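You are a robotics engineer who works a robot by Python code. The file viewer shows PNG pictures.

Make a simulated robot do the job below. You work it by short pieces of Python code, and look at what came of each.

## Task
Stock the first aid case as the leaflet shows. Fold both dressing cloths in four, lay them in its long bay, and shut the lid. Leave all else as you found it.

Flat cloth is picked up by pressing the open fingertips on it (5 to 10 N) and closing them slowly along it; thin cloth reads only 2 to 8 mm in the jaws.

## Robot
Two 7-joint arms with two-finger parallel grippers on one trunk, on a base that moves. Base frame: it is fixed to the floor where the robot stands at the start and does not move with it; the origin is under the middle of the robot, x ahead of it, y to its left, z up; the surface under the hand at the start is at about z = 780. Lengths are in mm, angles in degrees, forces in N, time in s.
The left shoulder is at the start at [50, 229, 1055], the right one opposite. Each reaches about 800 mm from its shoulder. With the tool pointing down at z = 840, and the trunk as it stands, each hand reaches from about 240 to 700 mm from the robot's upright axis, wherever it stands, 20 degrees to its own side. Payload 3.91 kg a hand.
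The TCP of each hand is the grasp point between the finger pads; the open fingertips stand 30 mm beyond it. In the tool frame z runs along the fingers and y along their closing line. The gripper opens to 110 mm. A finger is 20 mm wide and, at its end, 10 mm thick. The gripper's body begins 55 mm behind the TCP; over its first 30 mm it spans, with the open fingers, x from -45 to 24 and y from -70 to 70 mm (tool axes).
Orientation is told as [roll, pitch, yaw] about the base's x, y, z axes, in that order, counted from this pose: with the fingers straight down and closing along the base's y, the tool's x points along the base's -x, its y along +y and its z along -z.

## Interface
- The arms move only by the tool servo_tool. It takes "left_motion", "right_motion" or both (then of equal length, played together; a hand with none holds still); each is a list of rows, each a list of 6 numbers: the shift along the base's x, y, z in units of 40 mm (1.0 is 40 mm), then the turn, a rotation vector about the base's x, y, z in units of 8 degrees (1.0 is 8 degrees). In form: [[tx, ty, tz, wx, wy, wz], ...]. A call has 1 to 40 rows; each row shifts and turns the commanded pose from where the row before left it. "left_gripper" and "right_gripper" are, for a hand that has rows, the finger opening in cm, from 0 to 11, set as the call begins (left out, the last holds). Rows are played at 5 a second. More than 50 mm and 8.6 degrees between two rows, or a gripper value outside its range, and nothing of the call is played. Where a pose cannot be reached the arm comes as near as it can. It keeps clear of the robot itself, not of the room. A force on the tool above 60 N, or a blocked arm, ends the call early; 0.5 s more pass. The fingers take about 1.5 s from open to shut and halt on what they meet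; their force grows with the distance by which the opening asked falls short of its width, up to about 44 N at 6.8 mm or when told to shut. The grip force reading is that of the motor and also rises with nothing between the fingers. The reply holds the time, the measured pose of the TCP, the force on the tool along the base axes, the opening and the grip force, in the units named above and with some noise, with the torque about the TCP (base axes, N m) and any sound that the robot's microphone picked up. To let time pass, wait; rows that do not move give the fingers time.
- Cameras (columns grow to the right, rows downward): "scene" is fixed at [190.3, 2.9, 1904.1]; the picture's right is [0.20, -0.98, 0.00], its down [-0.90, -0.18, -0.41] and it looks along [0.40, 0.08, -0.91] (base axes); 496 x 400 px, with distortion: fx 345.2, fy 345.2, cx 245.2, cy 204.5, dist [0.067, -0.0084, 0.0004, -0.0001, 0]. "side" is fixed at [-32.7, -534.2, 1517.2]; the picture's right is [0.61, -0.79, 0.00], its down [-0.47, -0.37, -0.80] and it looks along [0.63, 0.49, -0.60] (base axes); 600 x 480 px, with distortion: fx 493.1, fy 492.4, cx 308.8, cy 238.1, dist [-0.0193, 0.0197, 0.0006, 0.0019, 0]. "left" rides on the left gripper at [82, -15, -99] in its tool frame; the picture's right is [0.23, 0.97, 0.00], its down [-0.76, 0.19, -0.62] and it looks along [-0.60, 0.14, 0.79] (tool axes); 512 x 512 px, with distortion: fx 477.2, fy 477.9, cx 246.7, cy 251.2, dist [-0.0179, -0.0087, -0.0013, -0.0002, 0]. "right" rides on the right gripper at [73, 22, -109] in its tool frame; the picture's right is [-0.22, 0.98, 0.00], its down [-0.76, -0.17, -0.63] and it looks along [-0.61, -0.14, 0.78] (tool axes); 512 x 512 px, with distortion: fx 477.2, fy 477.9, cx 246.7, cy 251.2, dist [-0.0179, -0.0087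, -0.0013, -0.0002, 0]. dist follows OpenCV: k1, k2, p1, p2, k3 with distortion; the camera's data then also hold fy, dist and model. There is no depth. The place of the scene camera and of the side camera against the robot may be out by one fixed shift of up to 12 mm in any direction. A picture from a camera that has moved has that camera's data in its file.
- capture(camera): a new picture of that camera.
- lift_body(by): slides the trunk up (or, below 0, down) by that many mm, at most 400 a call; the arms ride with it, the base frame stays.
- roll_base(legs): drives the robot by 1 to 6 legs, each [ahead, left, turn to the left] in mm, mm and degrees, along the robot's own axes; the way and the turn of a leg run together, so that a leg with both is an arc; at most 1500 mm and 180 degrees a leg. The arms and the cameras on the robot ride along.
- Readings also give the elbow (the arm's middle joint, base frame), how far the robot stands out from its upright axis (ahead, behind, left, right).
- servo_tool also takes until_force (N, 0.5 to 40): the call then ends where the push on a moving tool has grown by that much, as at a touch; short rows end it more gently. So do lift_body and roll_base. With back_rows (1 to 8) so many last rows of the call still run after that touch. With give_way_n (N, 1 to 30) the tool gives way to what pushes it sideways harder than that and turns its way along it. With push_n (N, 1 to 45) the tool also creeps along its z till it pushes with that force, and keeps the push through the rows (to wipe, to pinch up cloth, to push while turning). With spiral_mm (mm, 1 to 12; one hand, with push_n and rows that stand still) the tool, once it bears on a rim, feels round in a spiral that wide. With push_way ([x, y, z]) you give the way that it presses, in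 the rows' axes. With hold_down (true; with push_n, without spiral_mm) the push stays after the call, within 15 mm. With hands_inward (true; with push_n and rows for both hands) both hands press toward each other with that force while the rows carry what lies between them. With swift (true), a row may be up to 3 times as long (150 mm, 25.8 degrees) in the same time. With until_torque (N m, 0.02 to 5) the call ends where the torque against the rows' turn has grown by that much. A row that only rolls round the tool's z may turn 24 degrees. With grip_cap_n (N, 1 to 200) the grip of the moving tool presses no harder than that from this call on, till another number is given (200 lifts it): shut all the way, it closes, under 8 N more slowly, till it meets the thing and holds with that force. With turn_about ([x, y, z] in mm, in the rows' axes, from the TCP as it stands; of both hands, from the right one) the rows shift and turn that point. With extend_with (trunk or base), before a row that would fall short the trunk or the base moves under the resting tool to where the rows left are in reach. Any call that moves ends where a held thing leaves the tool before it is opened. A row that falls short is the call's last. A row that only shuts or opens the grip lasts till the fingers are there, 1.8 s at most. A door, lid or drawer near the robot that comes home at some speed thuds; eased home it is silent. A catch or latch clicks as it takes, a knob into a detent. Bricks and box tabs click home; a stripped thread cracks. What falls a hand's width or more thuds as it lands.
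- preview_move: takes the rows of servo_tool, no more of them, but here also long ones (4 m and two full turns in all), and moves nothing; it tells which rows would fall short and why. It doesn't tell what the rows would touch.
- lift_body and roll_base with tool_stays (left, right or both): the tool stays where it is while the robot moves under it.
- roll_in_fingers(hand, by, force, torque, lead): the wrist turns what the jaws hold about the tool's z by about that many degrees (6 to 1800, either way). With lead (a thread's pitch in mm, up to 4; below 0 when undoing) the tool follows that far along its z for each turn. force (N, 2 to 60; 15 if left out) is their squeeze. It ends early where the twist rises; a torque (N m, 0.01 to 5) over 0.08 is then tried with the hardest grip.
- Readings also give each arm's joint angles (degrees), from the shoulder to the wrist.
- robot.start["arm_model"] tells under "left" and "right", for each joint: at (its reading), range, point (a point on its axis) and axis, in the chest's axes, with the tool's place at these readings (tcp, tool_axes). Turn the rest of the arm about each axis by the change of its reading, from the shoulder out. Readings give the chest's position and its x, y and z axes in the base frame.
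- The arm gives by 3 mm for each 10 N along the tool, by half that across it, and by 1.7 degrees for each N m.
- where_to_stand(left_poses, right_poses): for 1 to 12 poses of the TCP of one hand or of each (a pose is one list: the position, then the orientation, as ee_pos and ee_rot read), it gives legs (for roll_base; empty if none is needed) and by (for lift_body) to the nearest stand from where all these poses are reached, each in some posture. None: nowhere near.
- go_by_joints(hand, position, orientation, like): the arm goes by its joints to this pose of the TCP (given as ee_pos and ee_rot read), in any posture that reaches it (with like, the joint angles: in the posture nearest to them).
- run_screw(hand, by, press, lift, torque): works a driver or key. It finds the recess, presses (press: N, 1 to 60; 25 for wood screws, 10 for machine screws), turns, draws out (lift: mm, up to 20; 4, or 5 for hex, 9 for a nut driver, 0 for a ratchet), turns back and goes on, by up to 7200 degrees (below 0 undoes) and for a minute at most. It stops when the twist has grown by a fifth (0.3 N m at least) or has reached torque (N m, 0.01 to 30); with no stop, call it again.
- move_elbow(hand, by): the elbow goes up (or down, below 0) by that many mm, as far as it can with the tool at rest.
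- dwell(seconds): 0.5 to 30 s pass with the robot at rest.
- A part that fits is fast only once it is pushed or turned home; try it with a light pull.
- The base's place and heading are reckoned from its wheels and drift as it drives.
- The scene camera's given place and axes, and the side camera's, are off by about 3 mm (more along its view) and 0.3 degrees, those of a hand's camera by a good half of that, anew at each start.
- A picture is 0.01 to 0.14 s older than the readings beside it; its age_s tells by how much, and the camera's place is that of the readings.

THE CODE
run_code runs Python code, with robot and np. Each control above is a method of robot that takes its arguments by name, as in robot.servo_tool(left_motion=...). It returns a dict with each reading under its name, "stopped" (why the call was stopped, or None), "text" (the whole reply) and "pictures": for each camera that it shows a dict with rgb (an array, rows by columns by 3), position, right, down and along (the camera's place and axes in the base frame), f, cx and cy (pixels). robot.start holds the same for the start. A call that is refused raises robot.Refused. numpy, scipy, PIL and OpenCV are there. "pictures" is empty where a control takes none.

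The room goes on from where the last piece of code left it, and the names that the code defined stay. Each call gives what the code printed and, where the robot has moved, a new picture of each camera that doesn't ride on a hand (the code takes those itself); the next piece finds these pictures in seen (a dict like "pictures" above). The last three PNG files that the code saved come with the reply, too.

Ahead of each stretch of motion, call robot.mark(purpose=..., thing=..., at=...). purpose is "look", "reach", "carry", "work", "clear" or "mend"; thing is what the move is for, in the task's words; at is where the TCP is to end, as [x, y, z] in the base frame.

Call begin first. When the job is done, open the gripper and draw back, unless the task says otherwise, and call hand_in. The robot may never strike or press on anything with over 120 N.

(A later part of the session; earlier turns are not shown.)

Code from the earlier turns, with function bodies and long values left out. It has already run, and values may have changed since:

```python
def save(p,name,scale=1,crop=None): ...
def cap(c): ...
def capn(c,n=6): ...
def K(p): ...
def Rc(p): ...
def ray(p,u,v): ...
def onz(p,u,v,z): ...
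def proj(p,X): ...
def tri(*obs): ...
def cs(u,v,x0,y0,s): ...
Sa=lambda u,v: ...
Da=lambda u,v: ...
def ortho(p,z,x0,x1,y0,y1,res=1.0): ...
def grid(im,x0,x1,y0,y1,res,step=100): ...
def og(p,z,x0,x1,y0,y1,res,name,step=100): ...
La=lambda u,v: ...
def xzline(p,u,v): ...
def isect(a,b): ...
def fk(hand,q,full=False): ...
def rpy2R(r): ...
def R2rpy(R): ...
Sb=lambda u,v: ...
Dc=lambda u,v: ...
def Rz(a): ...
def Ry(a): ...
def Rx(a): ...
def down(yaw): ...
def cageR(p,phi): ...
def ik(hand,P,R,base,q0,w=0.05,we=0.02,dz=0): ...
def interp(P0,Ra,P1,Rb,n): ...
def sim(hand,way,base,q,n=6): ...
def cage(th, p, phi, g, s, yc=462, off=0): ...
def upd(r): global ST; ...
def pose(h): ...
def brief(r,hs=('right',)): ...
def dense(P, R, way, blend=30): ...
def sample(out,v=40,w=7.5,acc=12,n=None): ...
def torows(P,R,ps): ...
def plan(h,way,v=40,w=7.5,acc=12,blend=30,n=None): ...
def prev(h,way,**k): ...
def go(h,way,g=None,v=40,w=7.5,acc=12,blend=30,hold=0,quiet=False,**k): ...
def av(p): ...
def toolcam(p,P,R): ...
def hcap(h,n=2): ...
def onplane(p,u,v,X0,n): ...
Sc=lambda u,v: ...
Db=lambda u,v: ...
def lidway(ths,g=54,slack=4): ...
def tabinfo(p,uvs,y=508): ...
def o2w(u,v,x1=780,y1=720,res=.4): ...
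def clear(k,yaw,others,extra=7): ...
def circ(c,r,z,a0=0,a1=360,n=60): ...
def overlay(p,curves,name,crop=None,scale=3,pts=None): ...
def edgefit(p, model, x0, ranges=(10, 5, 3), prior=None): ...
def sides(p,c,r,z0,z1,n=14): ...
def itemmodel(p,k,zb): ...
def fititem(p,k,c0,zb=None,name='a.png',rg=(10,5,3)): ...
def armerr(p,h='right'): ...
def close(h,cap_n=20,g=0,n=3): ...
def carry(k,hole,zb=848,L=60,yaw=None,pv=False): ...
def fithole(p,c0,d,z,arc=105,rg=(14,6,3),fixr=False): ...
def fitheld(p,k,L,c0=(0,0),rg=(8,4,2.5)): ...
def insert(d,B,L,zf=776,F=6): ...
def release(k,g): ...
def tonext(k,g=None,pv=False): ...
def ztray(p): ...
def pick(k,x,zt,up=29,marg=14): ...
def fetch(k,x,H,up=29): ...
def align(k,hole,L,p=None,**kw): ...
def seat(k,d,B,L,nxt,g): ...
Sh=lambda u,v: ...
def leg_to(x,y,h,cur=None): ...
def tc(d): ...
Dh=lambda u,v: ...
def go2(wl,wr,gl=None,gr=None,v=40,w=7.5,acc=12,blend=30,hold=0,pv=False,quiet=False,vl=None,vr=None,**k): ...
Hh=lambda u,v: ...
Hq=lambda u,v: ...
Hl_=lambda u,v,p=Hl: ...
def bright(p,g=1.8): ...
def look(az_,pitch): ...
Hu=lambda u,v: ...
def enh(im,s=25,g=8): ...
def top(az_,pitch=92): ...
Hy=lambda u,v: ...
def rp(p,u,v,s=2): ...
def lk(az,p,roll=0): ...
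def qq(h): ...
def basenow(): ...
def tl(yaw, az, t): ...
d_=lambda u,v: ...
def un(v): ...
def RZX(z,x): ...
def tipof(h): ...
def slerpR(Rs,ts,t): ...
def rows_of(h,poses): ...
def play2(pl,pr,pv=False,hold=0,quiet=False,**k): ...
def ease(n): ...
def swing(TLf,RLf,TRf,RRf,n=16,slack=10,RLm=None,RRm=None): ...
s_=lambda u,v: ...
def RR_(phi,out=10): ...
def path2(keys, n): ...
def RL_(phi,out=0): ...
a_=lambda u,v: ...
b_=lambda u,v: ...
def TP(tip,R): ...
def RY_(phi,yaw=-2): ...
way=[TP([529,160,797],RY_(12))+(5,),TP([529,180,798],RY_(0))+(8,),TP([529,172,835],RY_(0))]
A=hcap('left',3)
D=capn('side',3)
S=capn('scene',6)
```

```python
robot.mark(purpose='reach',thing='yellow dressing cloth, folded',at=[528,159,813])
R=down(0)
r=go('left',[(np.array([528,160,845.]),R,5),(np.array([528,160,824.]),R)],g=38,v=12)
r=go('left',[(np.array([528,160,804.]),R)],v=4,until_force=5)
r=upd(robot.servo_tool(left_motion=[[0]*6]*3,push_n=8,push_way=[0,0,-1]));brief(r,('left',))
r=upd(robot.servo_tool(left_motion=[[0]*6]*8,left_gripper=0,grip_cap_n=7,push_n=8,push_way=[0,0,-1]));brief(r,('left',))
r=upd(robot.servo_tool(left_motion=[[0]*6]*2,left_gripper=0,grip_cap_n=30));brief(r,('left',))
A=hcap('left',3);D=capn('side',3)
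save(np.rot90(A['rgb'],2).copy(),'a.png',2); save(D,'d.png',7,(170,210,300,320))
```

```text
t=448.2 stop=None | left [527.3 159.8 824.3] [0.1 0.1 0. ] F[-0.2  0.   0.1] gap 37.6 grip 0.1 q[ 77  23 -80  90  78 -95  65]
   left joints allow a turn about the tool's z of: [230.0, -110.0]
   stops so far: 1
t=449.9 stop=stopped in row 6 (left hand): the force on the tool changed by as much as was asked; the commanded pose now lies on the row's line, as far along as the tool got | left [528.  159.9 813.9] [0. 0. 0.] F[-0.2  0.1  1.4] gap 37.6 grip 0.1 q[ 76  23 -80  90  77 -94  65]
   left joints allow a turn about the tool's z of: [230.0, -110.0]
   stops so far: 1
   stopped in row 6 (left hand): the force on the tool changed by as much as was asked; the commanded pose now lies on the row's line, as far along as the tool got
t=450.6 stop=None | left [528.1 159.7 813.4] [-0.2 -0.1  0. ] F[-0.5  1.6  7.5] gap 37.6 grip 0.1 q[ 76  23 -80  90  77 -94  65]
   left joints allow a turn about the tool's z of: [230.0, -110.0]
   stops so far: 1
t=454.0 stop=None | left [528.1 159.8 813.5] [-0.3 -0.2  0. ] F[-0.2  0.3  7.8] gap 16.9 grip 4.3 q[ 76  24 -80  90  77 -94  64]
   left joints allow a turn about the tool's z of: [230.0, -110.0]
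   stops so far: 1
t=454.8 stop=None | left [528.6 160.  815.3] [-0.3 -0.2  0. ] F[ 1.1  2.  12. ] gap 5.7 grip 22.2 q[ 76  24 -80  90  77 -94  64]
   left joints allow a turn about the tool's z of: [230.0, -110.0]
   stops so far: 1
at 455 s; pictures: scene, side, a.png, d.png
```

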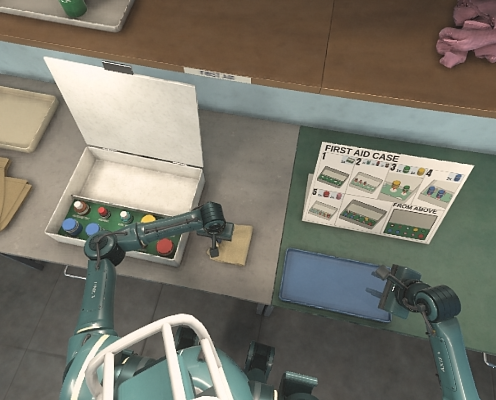

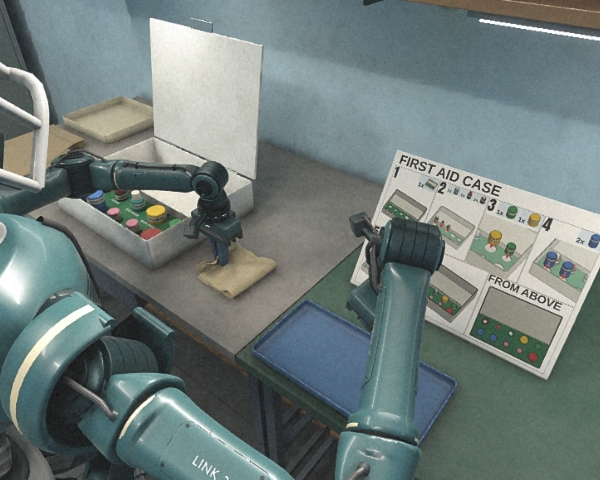

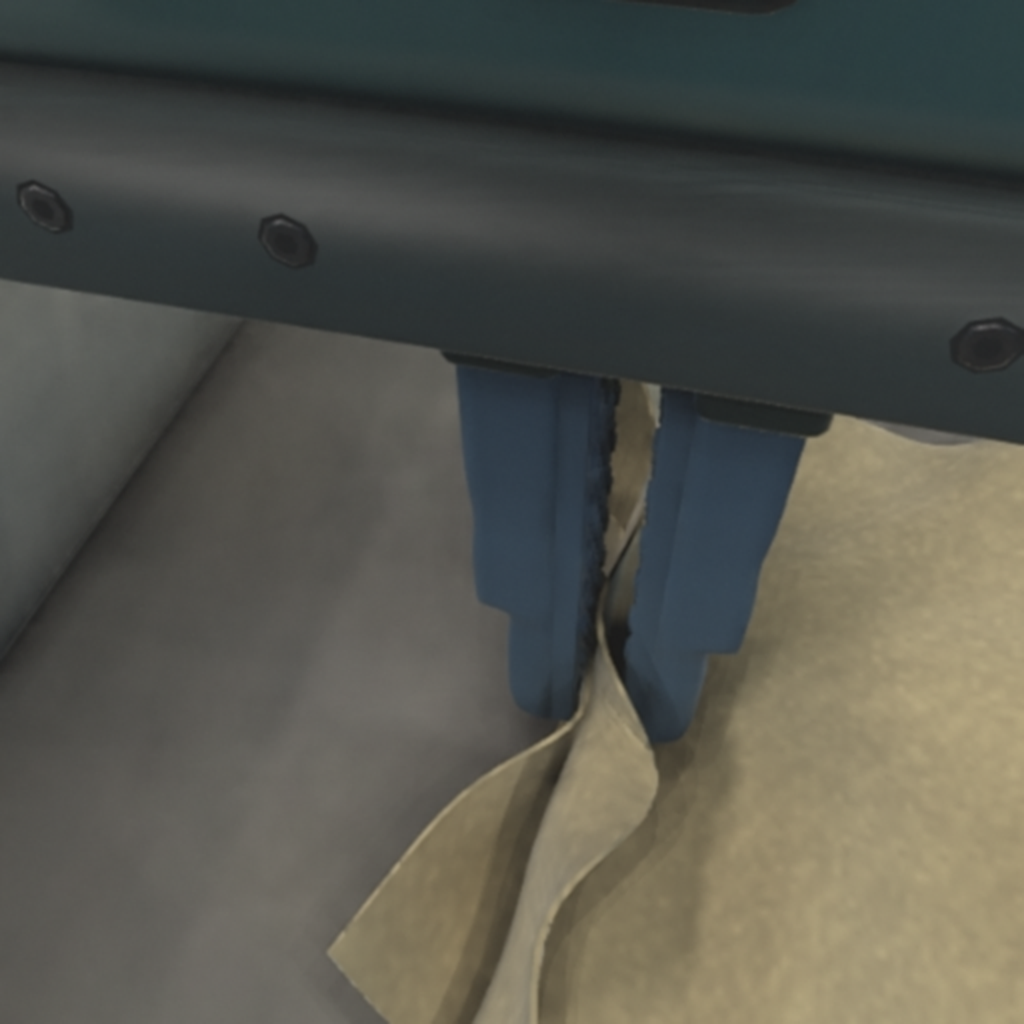

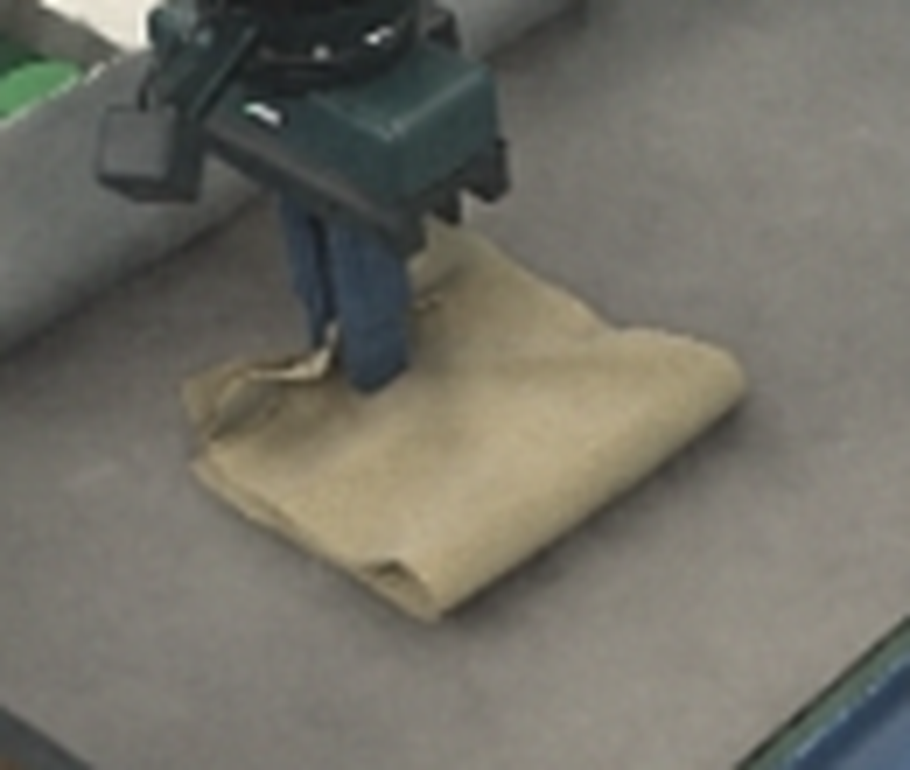

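```python
robot.mark(purpose='carry',thing='yellow dressing cloth, folded',at=[655,400,830])
r=go('left',[(np.array([528,150,852.]),R)],v=12,hold=1)
A=hcap('left',3);D=capn('side',5)
save(np.rot90(A['rgb'],2).copy(),'a.png',2); save(D,'d.png',8,(175,215,295,315))
```

```text
t=456.0 stop=None | left [526.9 150.4 846.2] [ 0.   0.3 -0.1] F[-0.2 -0.2 -0.3] gap 2.2 grip 26.1 q[ 78  22 -78  89  79 -98  66]
   left joints allow a turn about the tool's z of: [230.0, -110.0]
   stops so far: 1
at 456 s; pictures: scene, side, a.png, d.png
```

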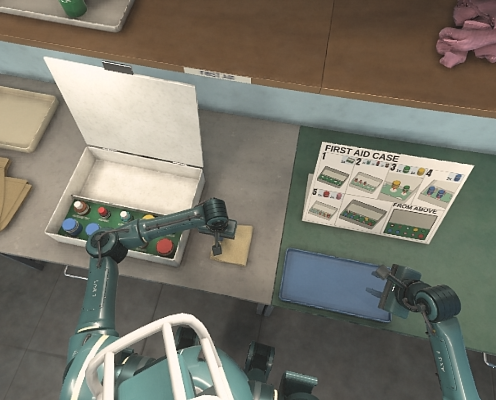

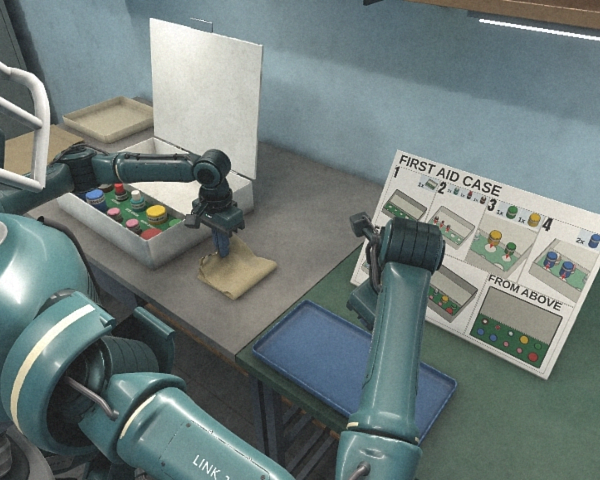

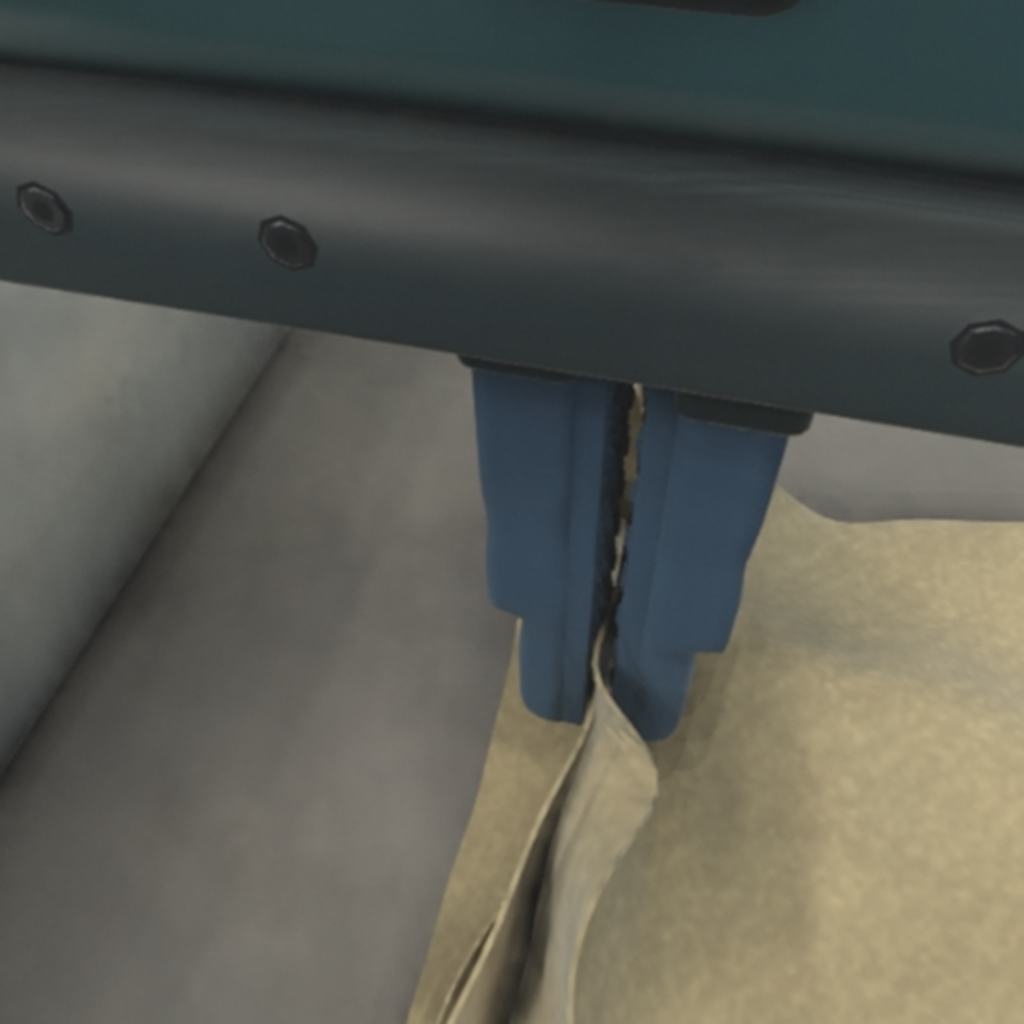

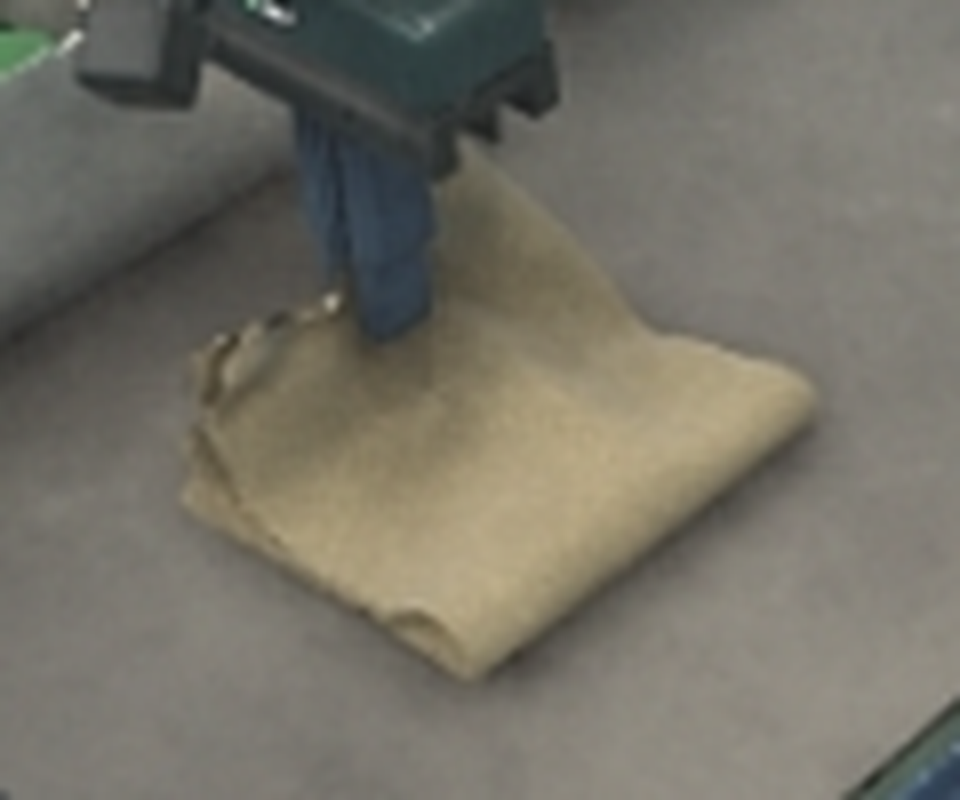

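```python
for uv in ((515,630),(480,790),(410,1020)): print(onz(*rp(A,*uv,2),783))
robot.mark(purpose='mend',thing='yellow dressing cloth, folded',at=[525,147,826])
r=go('left',[TP([525,134,798],RY_(24,3))],v=10,w=6)
r=upd(robot.servo_tool(left_motion=[[0]*6]*2,left_gripper=2.4))
way=[TP([525,153,803],RY_(22,3))+(8,),TP([525,165,825],RY_(12,2))+(15,),TP([525,130,862],RY_(0,0))+(25,),TP([526,66,835],RY_(0,-2))]
r=go('left',way,v=16,w=5,hold=1,g=24)
A=hcap('left',3);S=capn('scene',4);D=capn('side',3)
save(np.rot90(A['rgb'],2).copy(),'a.png',2);og(S,787,400,680,-130,300,0.4,'s.png',50); save(D,'d.png',7,(170,210,300,320))
```

```text
[549.7 172.6 783. ]
[515.  170.4 783. ]
[475.6 170.9 783. ]
t=457.4 stop=None | left [525.5 145.7 825.8] [-23.6   1.1   3. ] F[0.1 0.5 0.6] gap 2.2 grip 25.7 q[ 67  32 -69  95  83 -79  61]
   left joints allow a turn about the tool's z of: [230.0, -110.0]
   stops so far: 1
t=460.9 stop=None | left [526.5  65.7 864.9] [-0.3  0.2 -2.1] F[-0.1 -0.2 -0.3] gap 24.1 grip 0.2 q[ 81   8 -78  79  80 -99  68]
   left joints allow a turn about the tool's z of: [240.0, -110.0]
   stops so far: 1
at 461 s; pictures: scene, side, a.png, s.png, d.png
```

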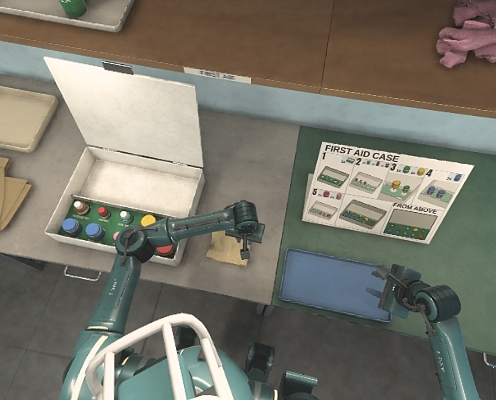

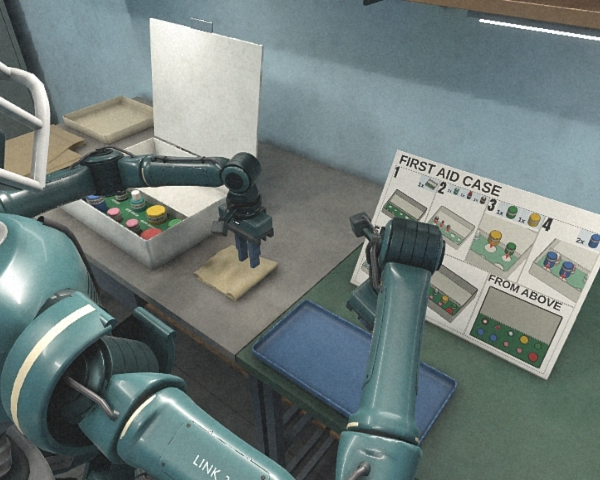

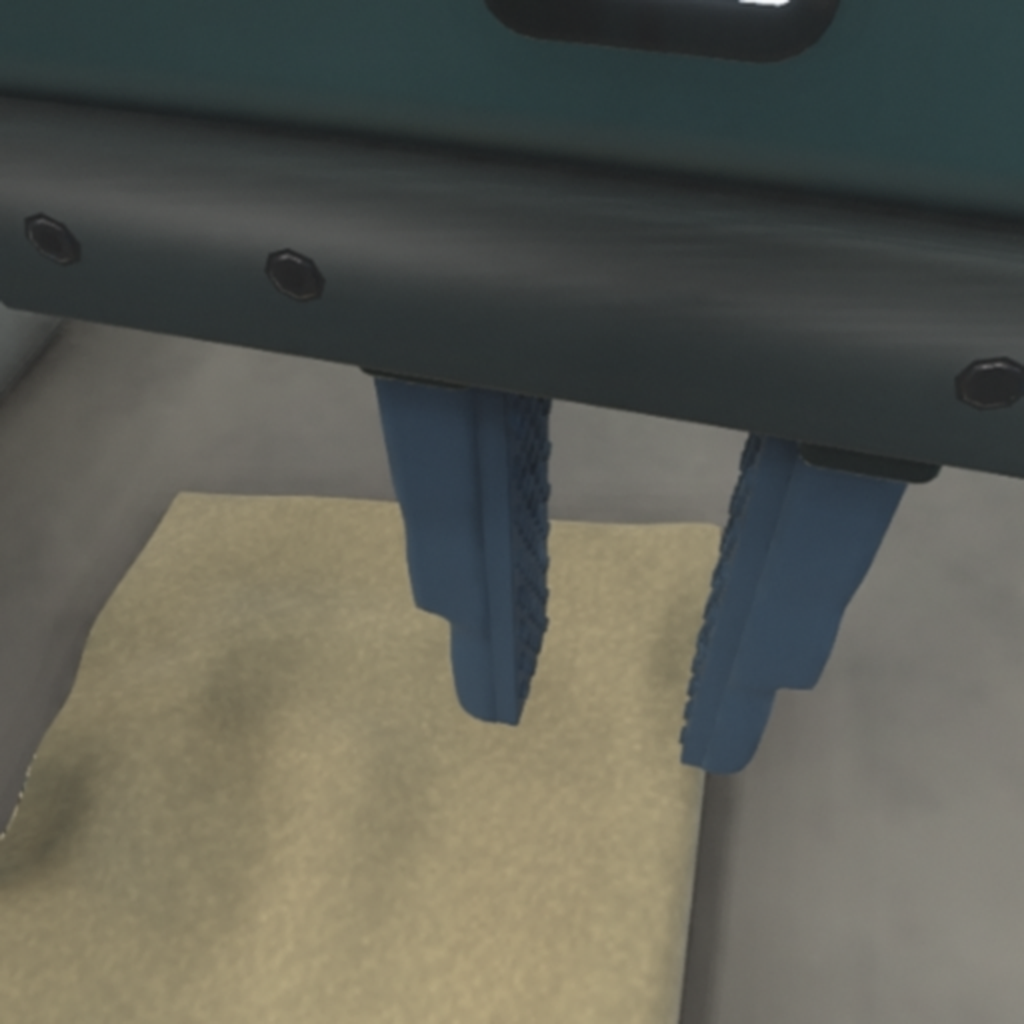

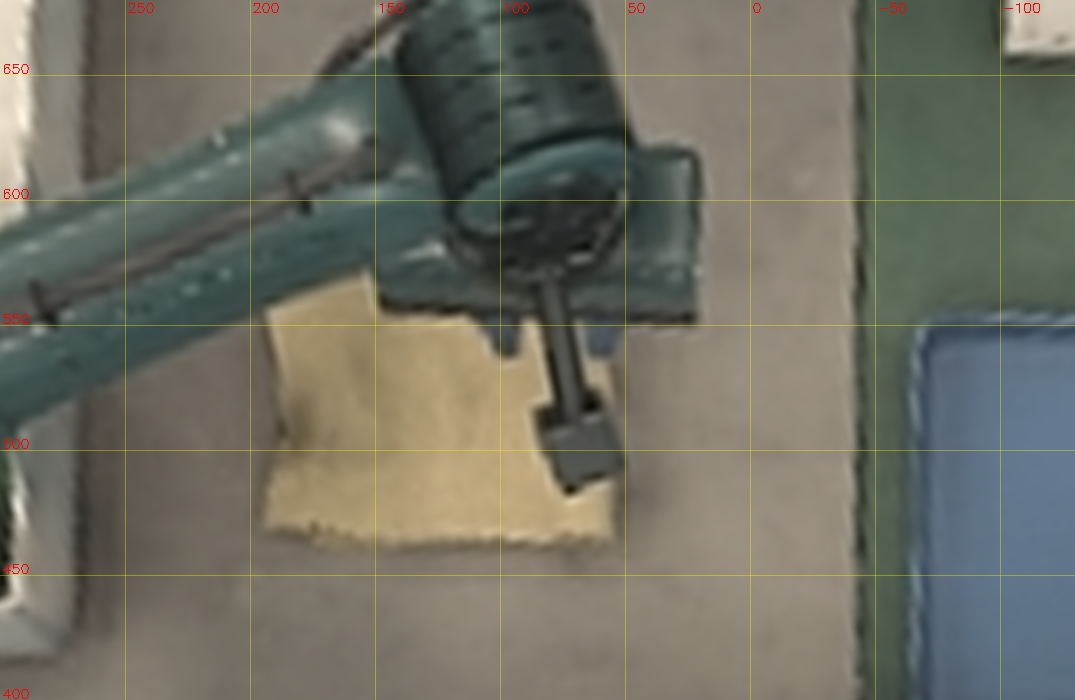

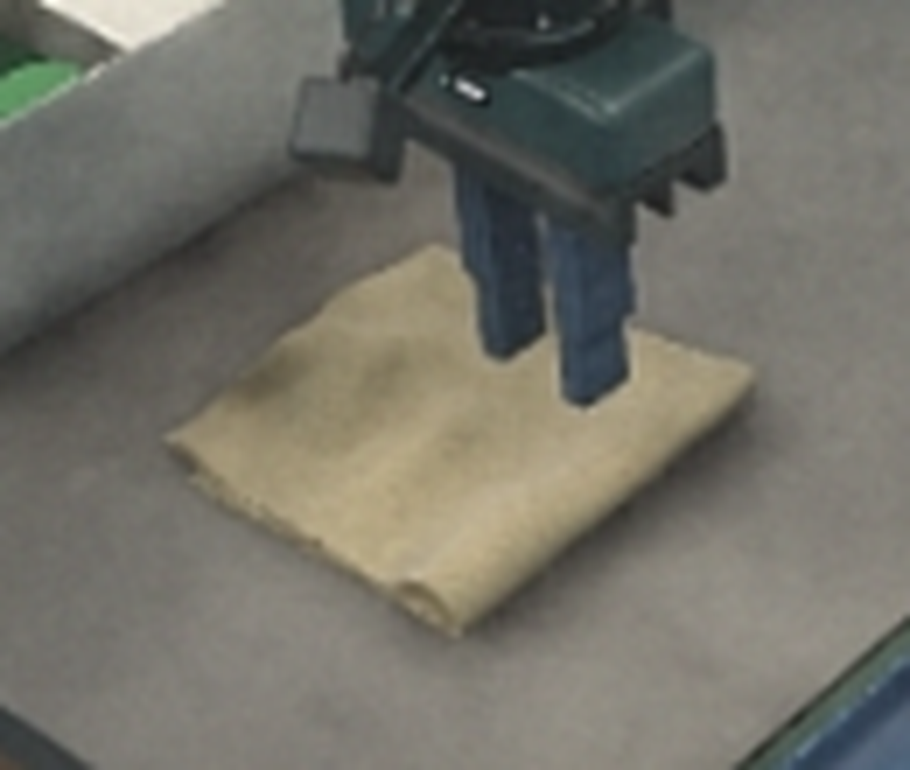

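```python
e1=onz(*rp(A,705,790,2),788);e2=onz(*rp(A,680,1020,2),788);print(e1,e2,onz(*rp(A,718,526,2),788),onz(*rp(A,180,492,2),785))
ye=(e1[1]+e2[1])/2;yc=ye-2+18;print(yc)
robot.mark(purpose='reach',thing='yellow dressing cloth, folded',at=[527,float(yc),813])
R=RY_(-3,-2)
r=go('left',[TP([527,yc,815],R)+(5,),TP([527,yc,800],R)],g=36,v=12)
r=go('left',[TP([527,yc,774],R)],v=4,until_force=5)
r=upd(robot.servo_tool(left_motion=[[0]*6]*3,push_n=6,push_way=[0,0,-1]));brief(r,('left',))
r=upd(robot.servo_tool(left_motion=[[0]*6]*8,left_gripper=0,grip_cap_n=7.5,push_n=5,push_way=[0,0,-1]));brief(r,('left',))
r=upd(robot.servo_tool(left_motion=[[0]*6]*2,left_gripper=0,grip_cap_n=30));brief(r,('left',))
A=hcap('left',3);D=capn('side',3)
save(np.rot90(A['rgb'],2).copy(),'a.png',2); save(D,'d.png',7,(170,210,300,320))
```

```text
[532.5  44.8 788. ] [489.8  45.1 788. ] [600.3  47.9 788. ] [585.9 183.1 785. ]
60.97660062904947
t=462.1 stop=None | left [527.2  59.1 829.8] [ 3.3  0.2 -2.1] F[ 0.2 -0.2  0.1] gap 36.1 grip 0.0 q[ 80   5 -83  75  78 -97  67]
   left joints allow a turn about the tool's z of: [240.0, -110.0]
   stops so far: 1
t=464.0 stop=stopped in row 7 (left hand): the force on the tool changed by as much as was asked; the commanded pose now lies on the row's line, as far along as the tool got | left [527.2  59.4 812.6] [ 2.8  0.1 -2. ] F[-0.2  0.1  1. ] gap 36.1 grip 0.0 q[ 78   5 -83  75  76 -95  67]
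   left joints allow a turn about the tool's z of: [240.0, -110.0]
   stops so far: 1
   stopped in row 7 (left hand): the force on the tool changed by as much as was asked; the commanded pose now lies on the row's line, as far along as the tool got
t=464.7 stop=None | left [527.2  59.4 812.5] [ 2.6  0.  -2.1] F[-0.7  1.4  5.9] gap 36.1 grip 0.1 q[ 78   5 -83  75  76 -95  67]
   left joints allow a turn about the tool's z of: [240.0, -110.0]
   stops so far: 1
t=468.3 stop=None | left [527.1  59.1 812.8] [ 2.9 -0.4 -2.2] F[-0.2  0.   4.4] gap 12.2 grip 8.5 q[ 78   5 -83  75  76 -95  67]
   left joints allow a turn about the tool's z of: [240.0, -110.0]
   stops so far: 1
t=469.2 stop=None | left [527.2  58.5 812.9] [ 2.8 -0.2 -1.8] F[ 0.  -1.   5.7] gap 10.8 grip 25.1 q[ 78   5 -83  75  76 -95  67]
   left joints allow a turn about the tool's z of: [240.0, -110.0]
   stops so far: 1
at 469 s; pictures: scene, side, a.png, d.png
```

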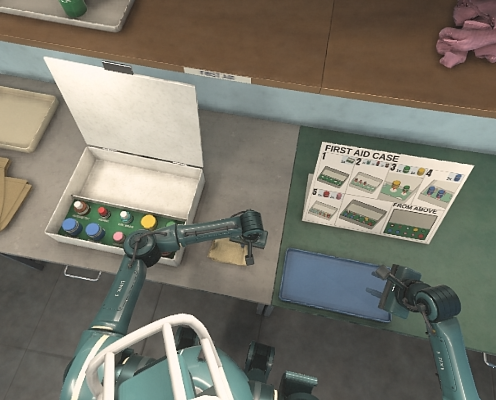

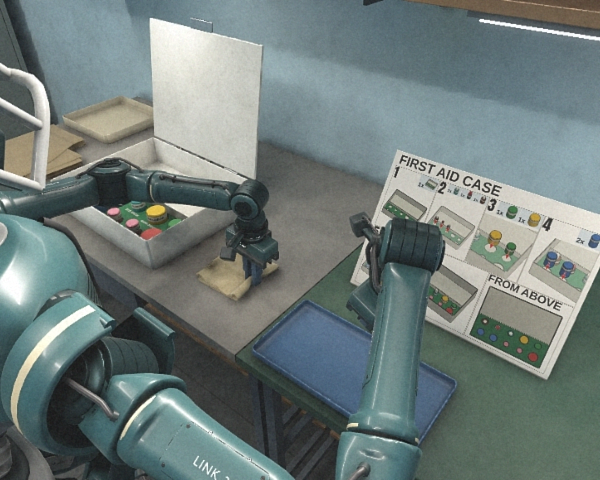

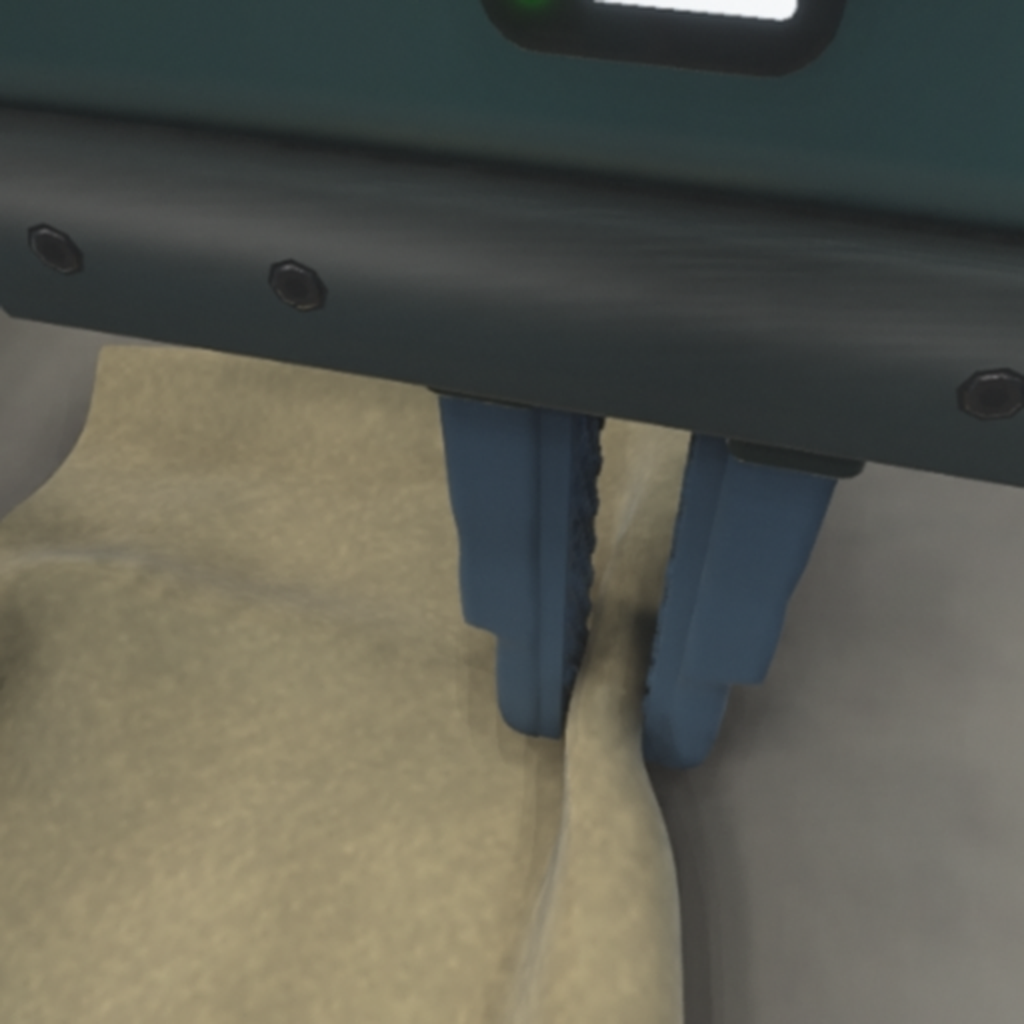

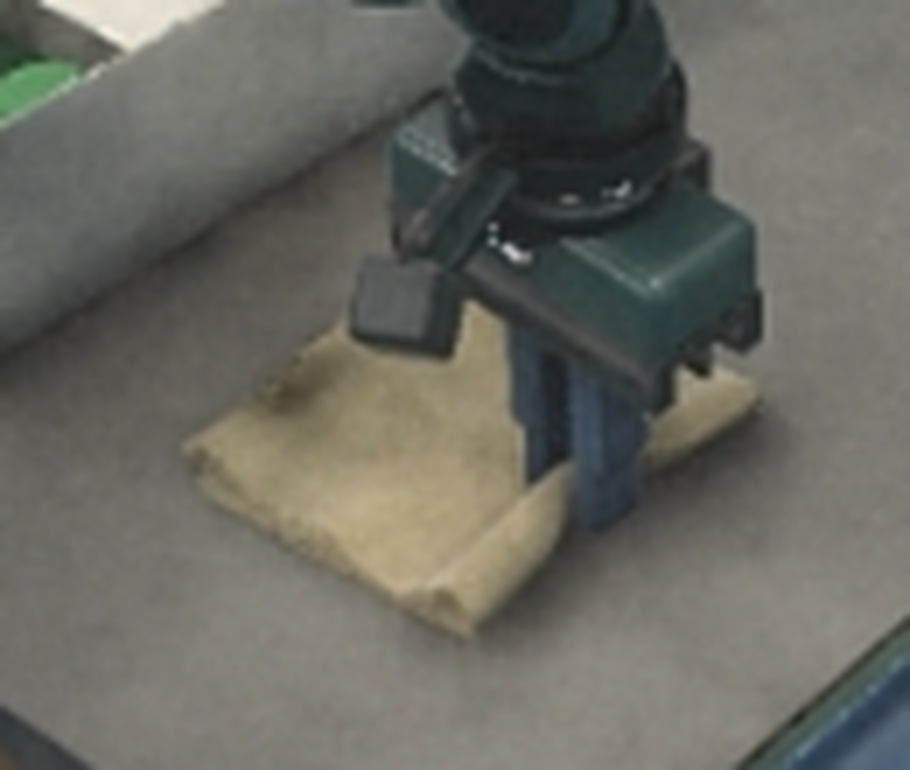

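```python
robot.mark(purpose='carry',thing='yellow dressing cloth, folded',at=[655,330,825])
way=[TP([530,75,830],RY_(-3,-2))+(20,),TP([545,125,915],RY_(0,-2))+(30,),TP([575,170,1000],RY_(0,-2))]
r=go('left',way,v=20,hold=1)
A=hcap('left',3);S=capn('scene',4);D=capn('side',4)
save(np.rot90(A['rgb'],2).copy(),'a.png',2);save(S,'s.png',8,(160,150,280,270)); save(D,'d.png',6,(160,110,310,280))
```

```text
t=472.4 stop=None | left [ 574.7  170.9 1027.7] [ 0.3  0.1 -2. ] F[ 0.   0.2 -0.1] gap 10.7 grip 23.5 q[ 106   18  -85   69  101 -105   52]
   left joints allow a turn about the tool's z of: [220.0, -120.0]
   stops so far: 1
at 473 s; pictures: scene, side, a.png, s.png, d.png
```

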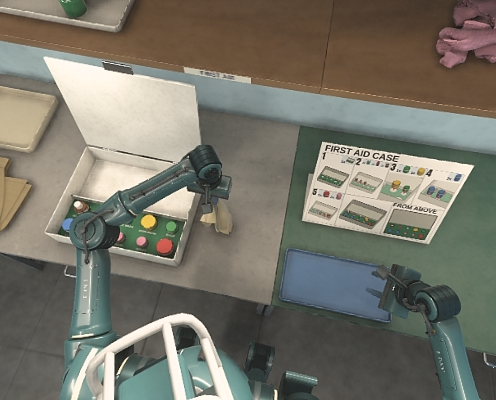

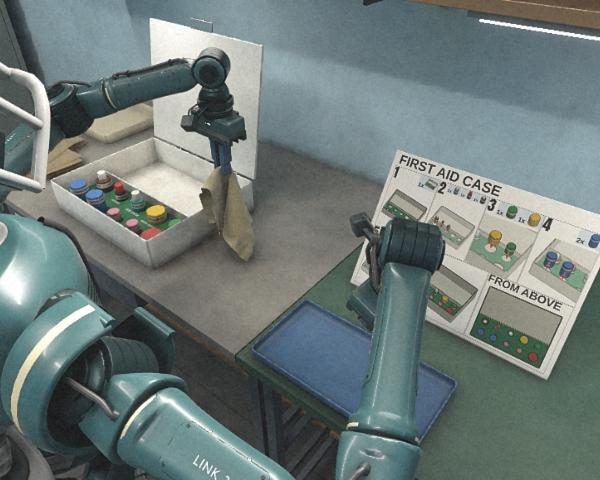

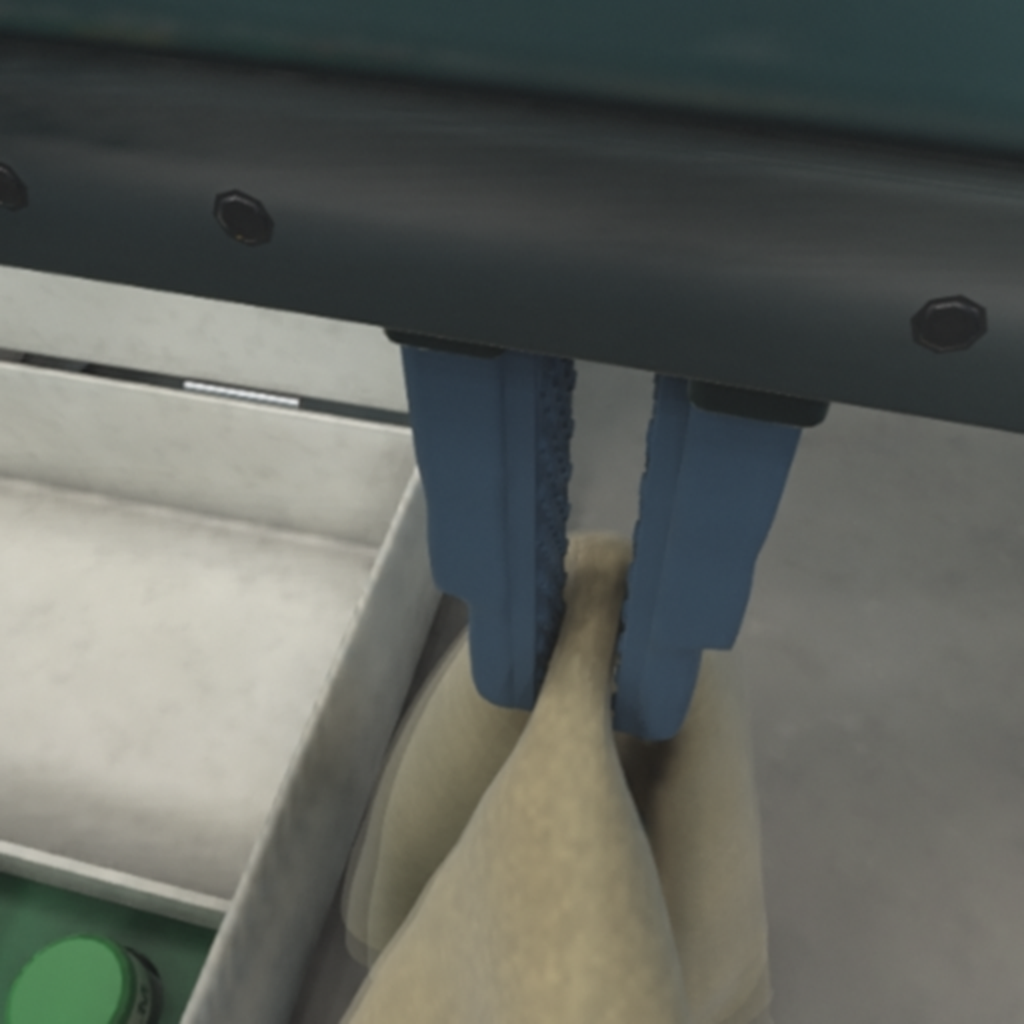

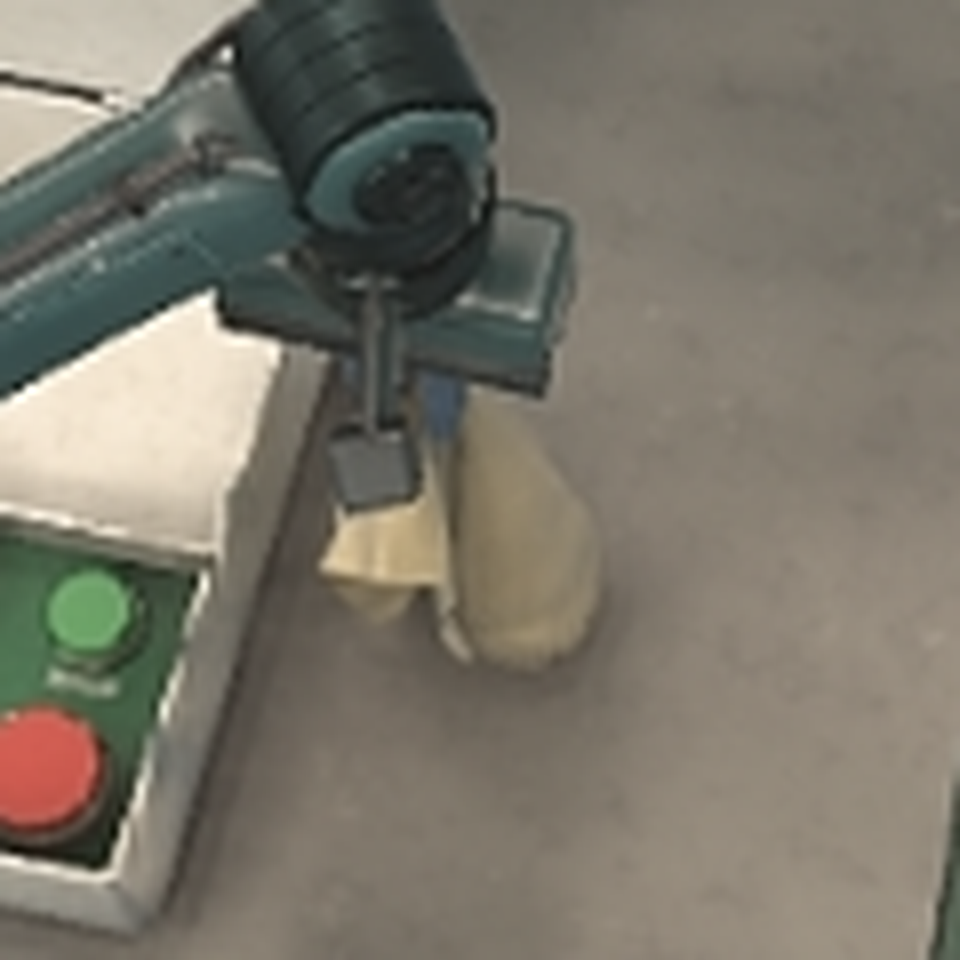

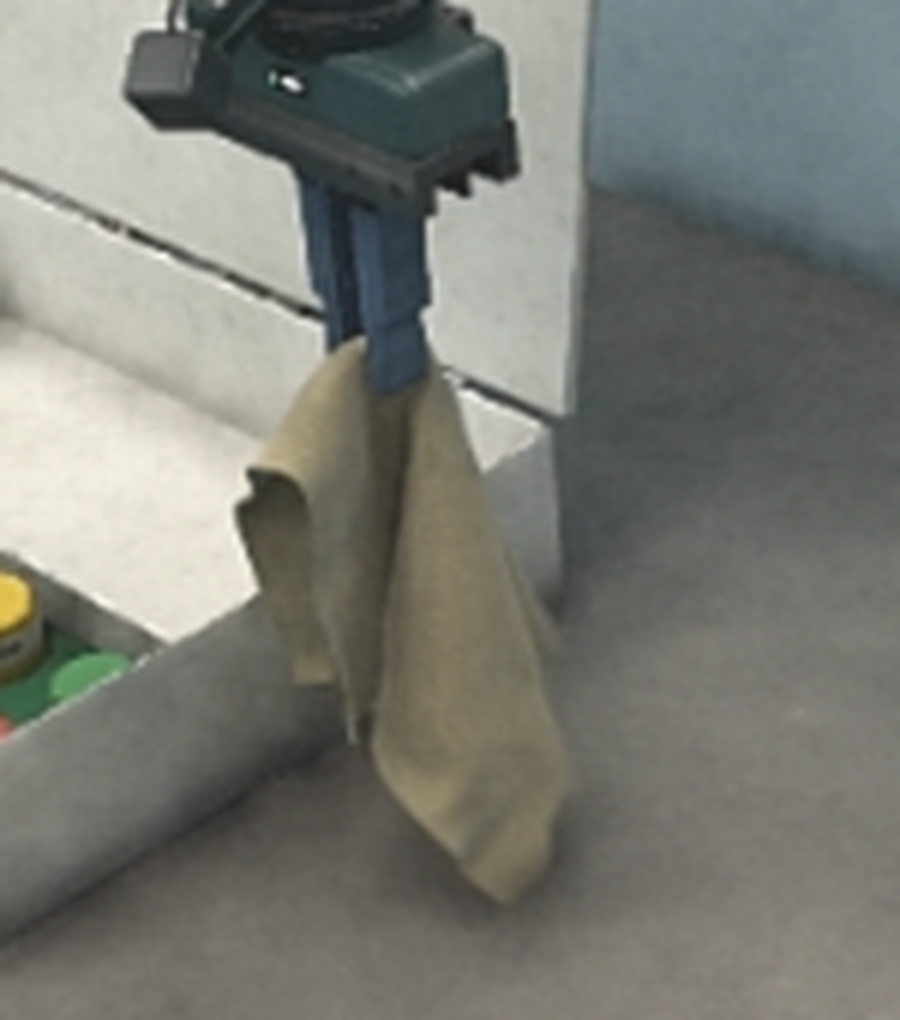

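```python
print(tri((S,)+cs(535,668,160,150,8),(D,)+cs(505,905,160,110,6)))
def RX_(phi,yaw=-90,out=0,side=1): return Ry(-phi)@tl(yaw,-90*side,out)
way=[TP([640,100,975],RX_(5,-50))+(30,),TP([660,72,945],RX_(10,-90))+(15,),TP([635,72,905],RX_(12))+(30,),TP([570,72,840],RX_(20))+(30,),TP([520,72,805],RX_(27))+(15,),TP([485,72,801],RX_(28))]
r=prev('left',way)
robot.mark(purpose='mend',thing='yellow dressing cloth, folded',at=[471,72,827])
if 'every row' in r['text']: r=go('left',way,v=16,w=7,hold=1)
A=hcap('left',3);S=capn('scene',4);D=capn('side',4)
save(A,'a.png',2);og(S,787,400,680,-130,300,0.4,'s.png',50); save(D,'d.png',7,(180,200,320,330))
```

```text
(array([571.2, 139.4, 781.2]), [8.6, 8.6])
21 every row is in reach
t=482.2 stop=None | left [471.   71.9 827.2] [ 27.6   0.2 -89.9] F[ 2.4 -1.8  1.6] gap 10.3 grip 23.1 q[  92   12 -103  110   60  -83   13]
   left joints allow a turn about the tool's z of: [200.0, -200.0]
   stops so far: 1
at 482 s; pictures: scene, side, a.png, s.png, d.png
```

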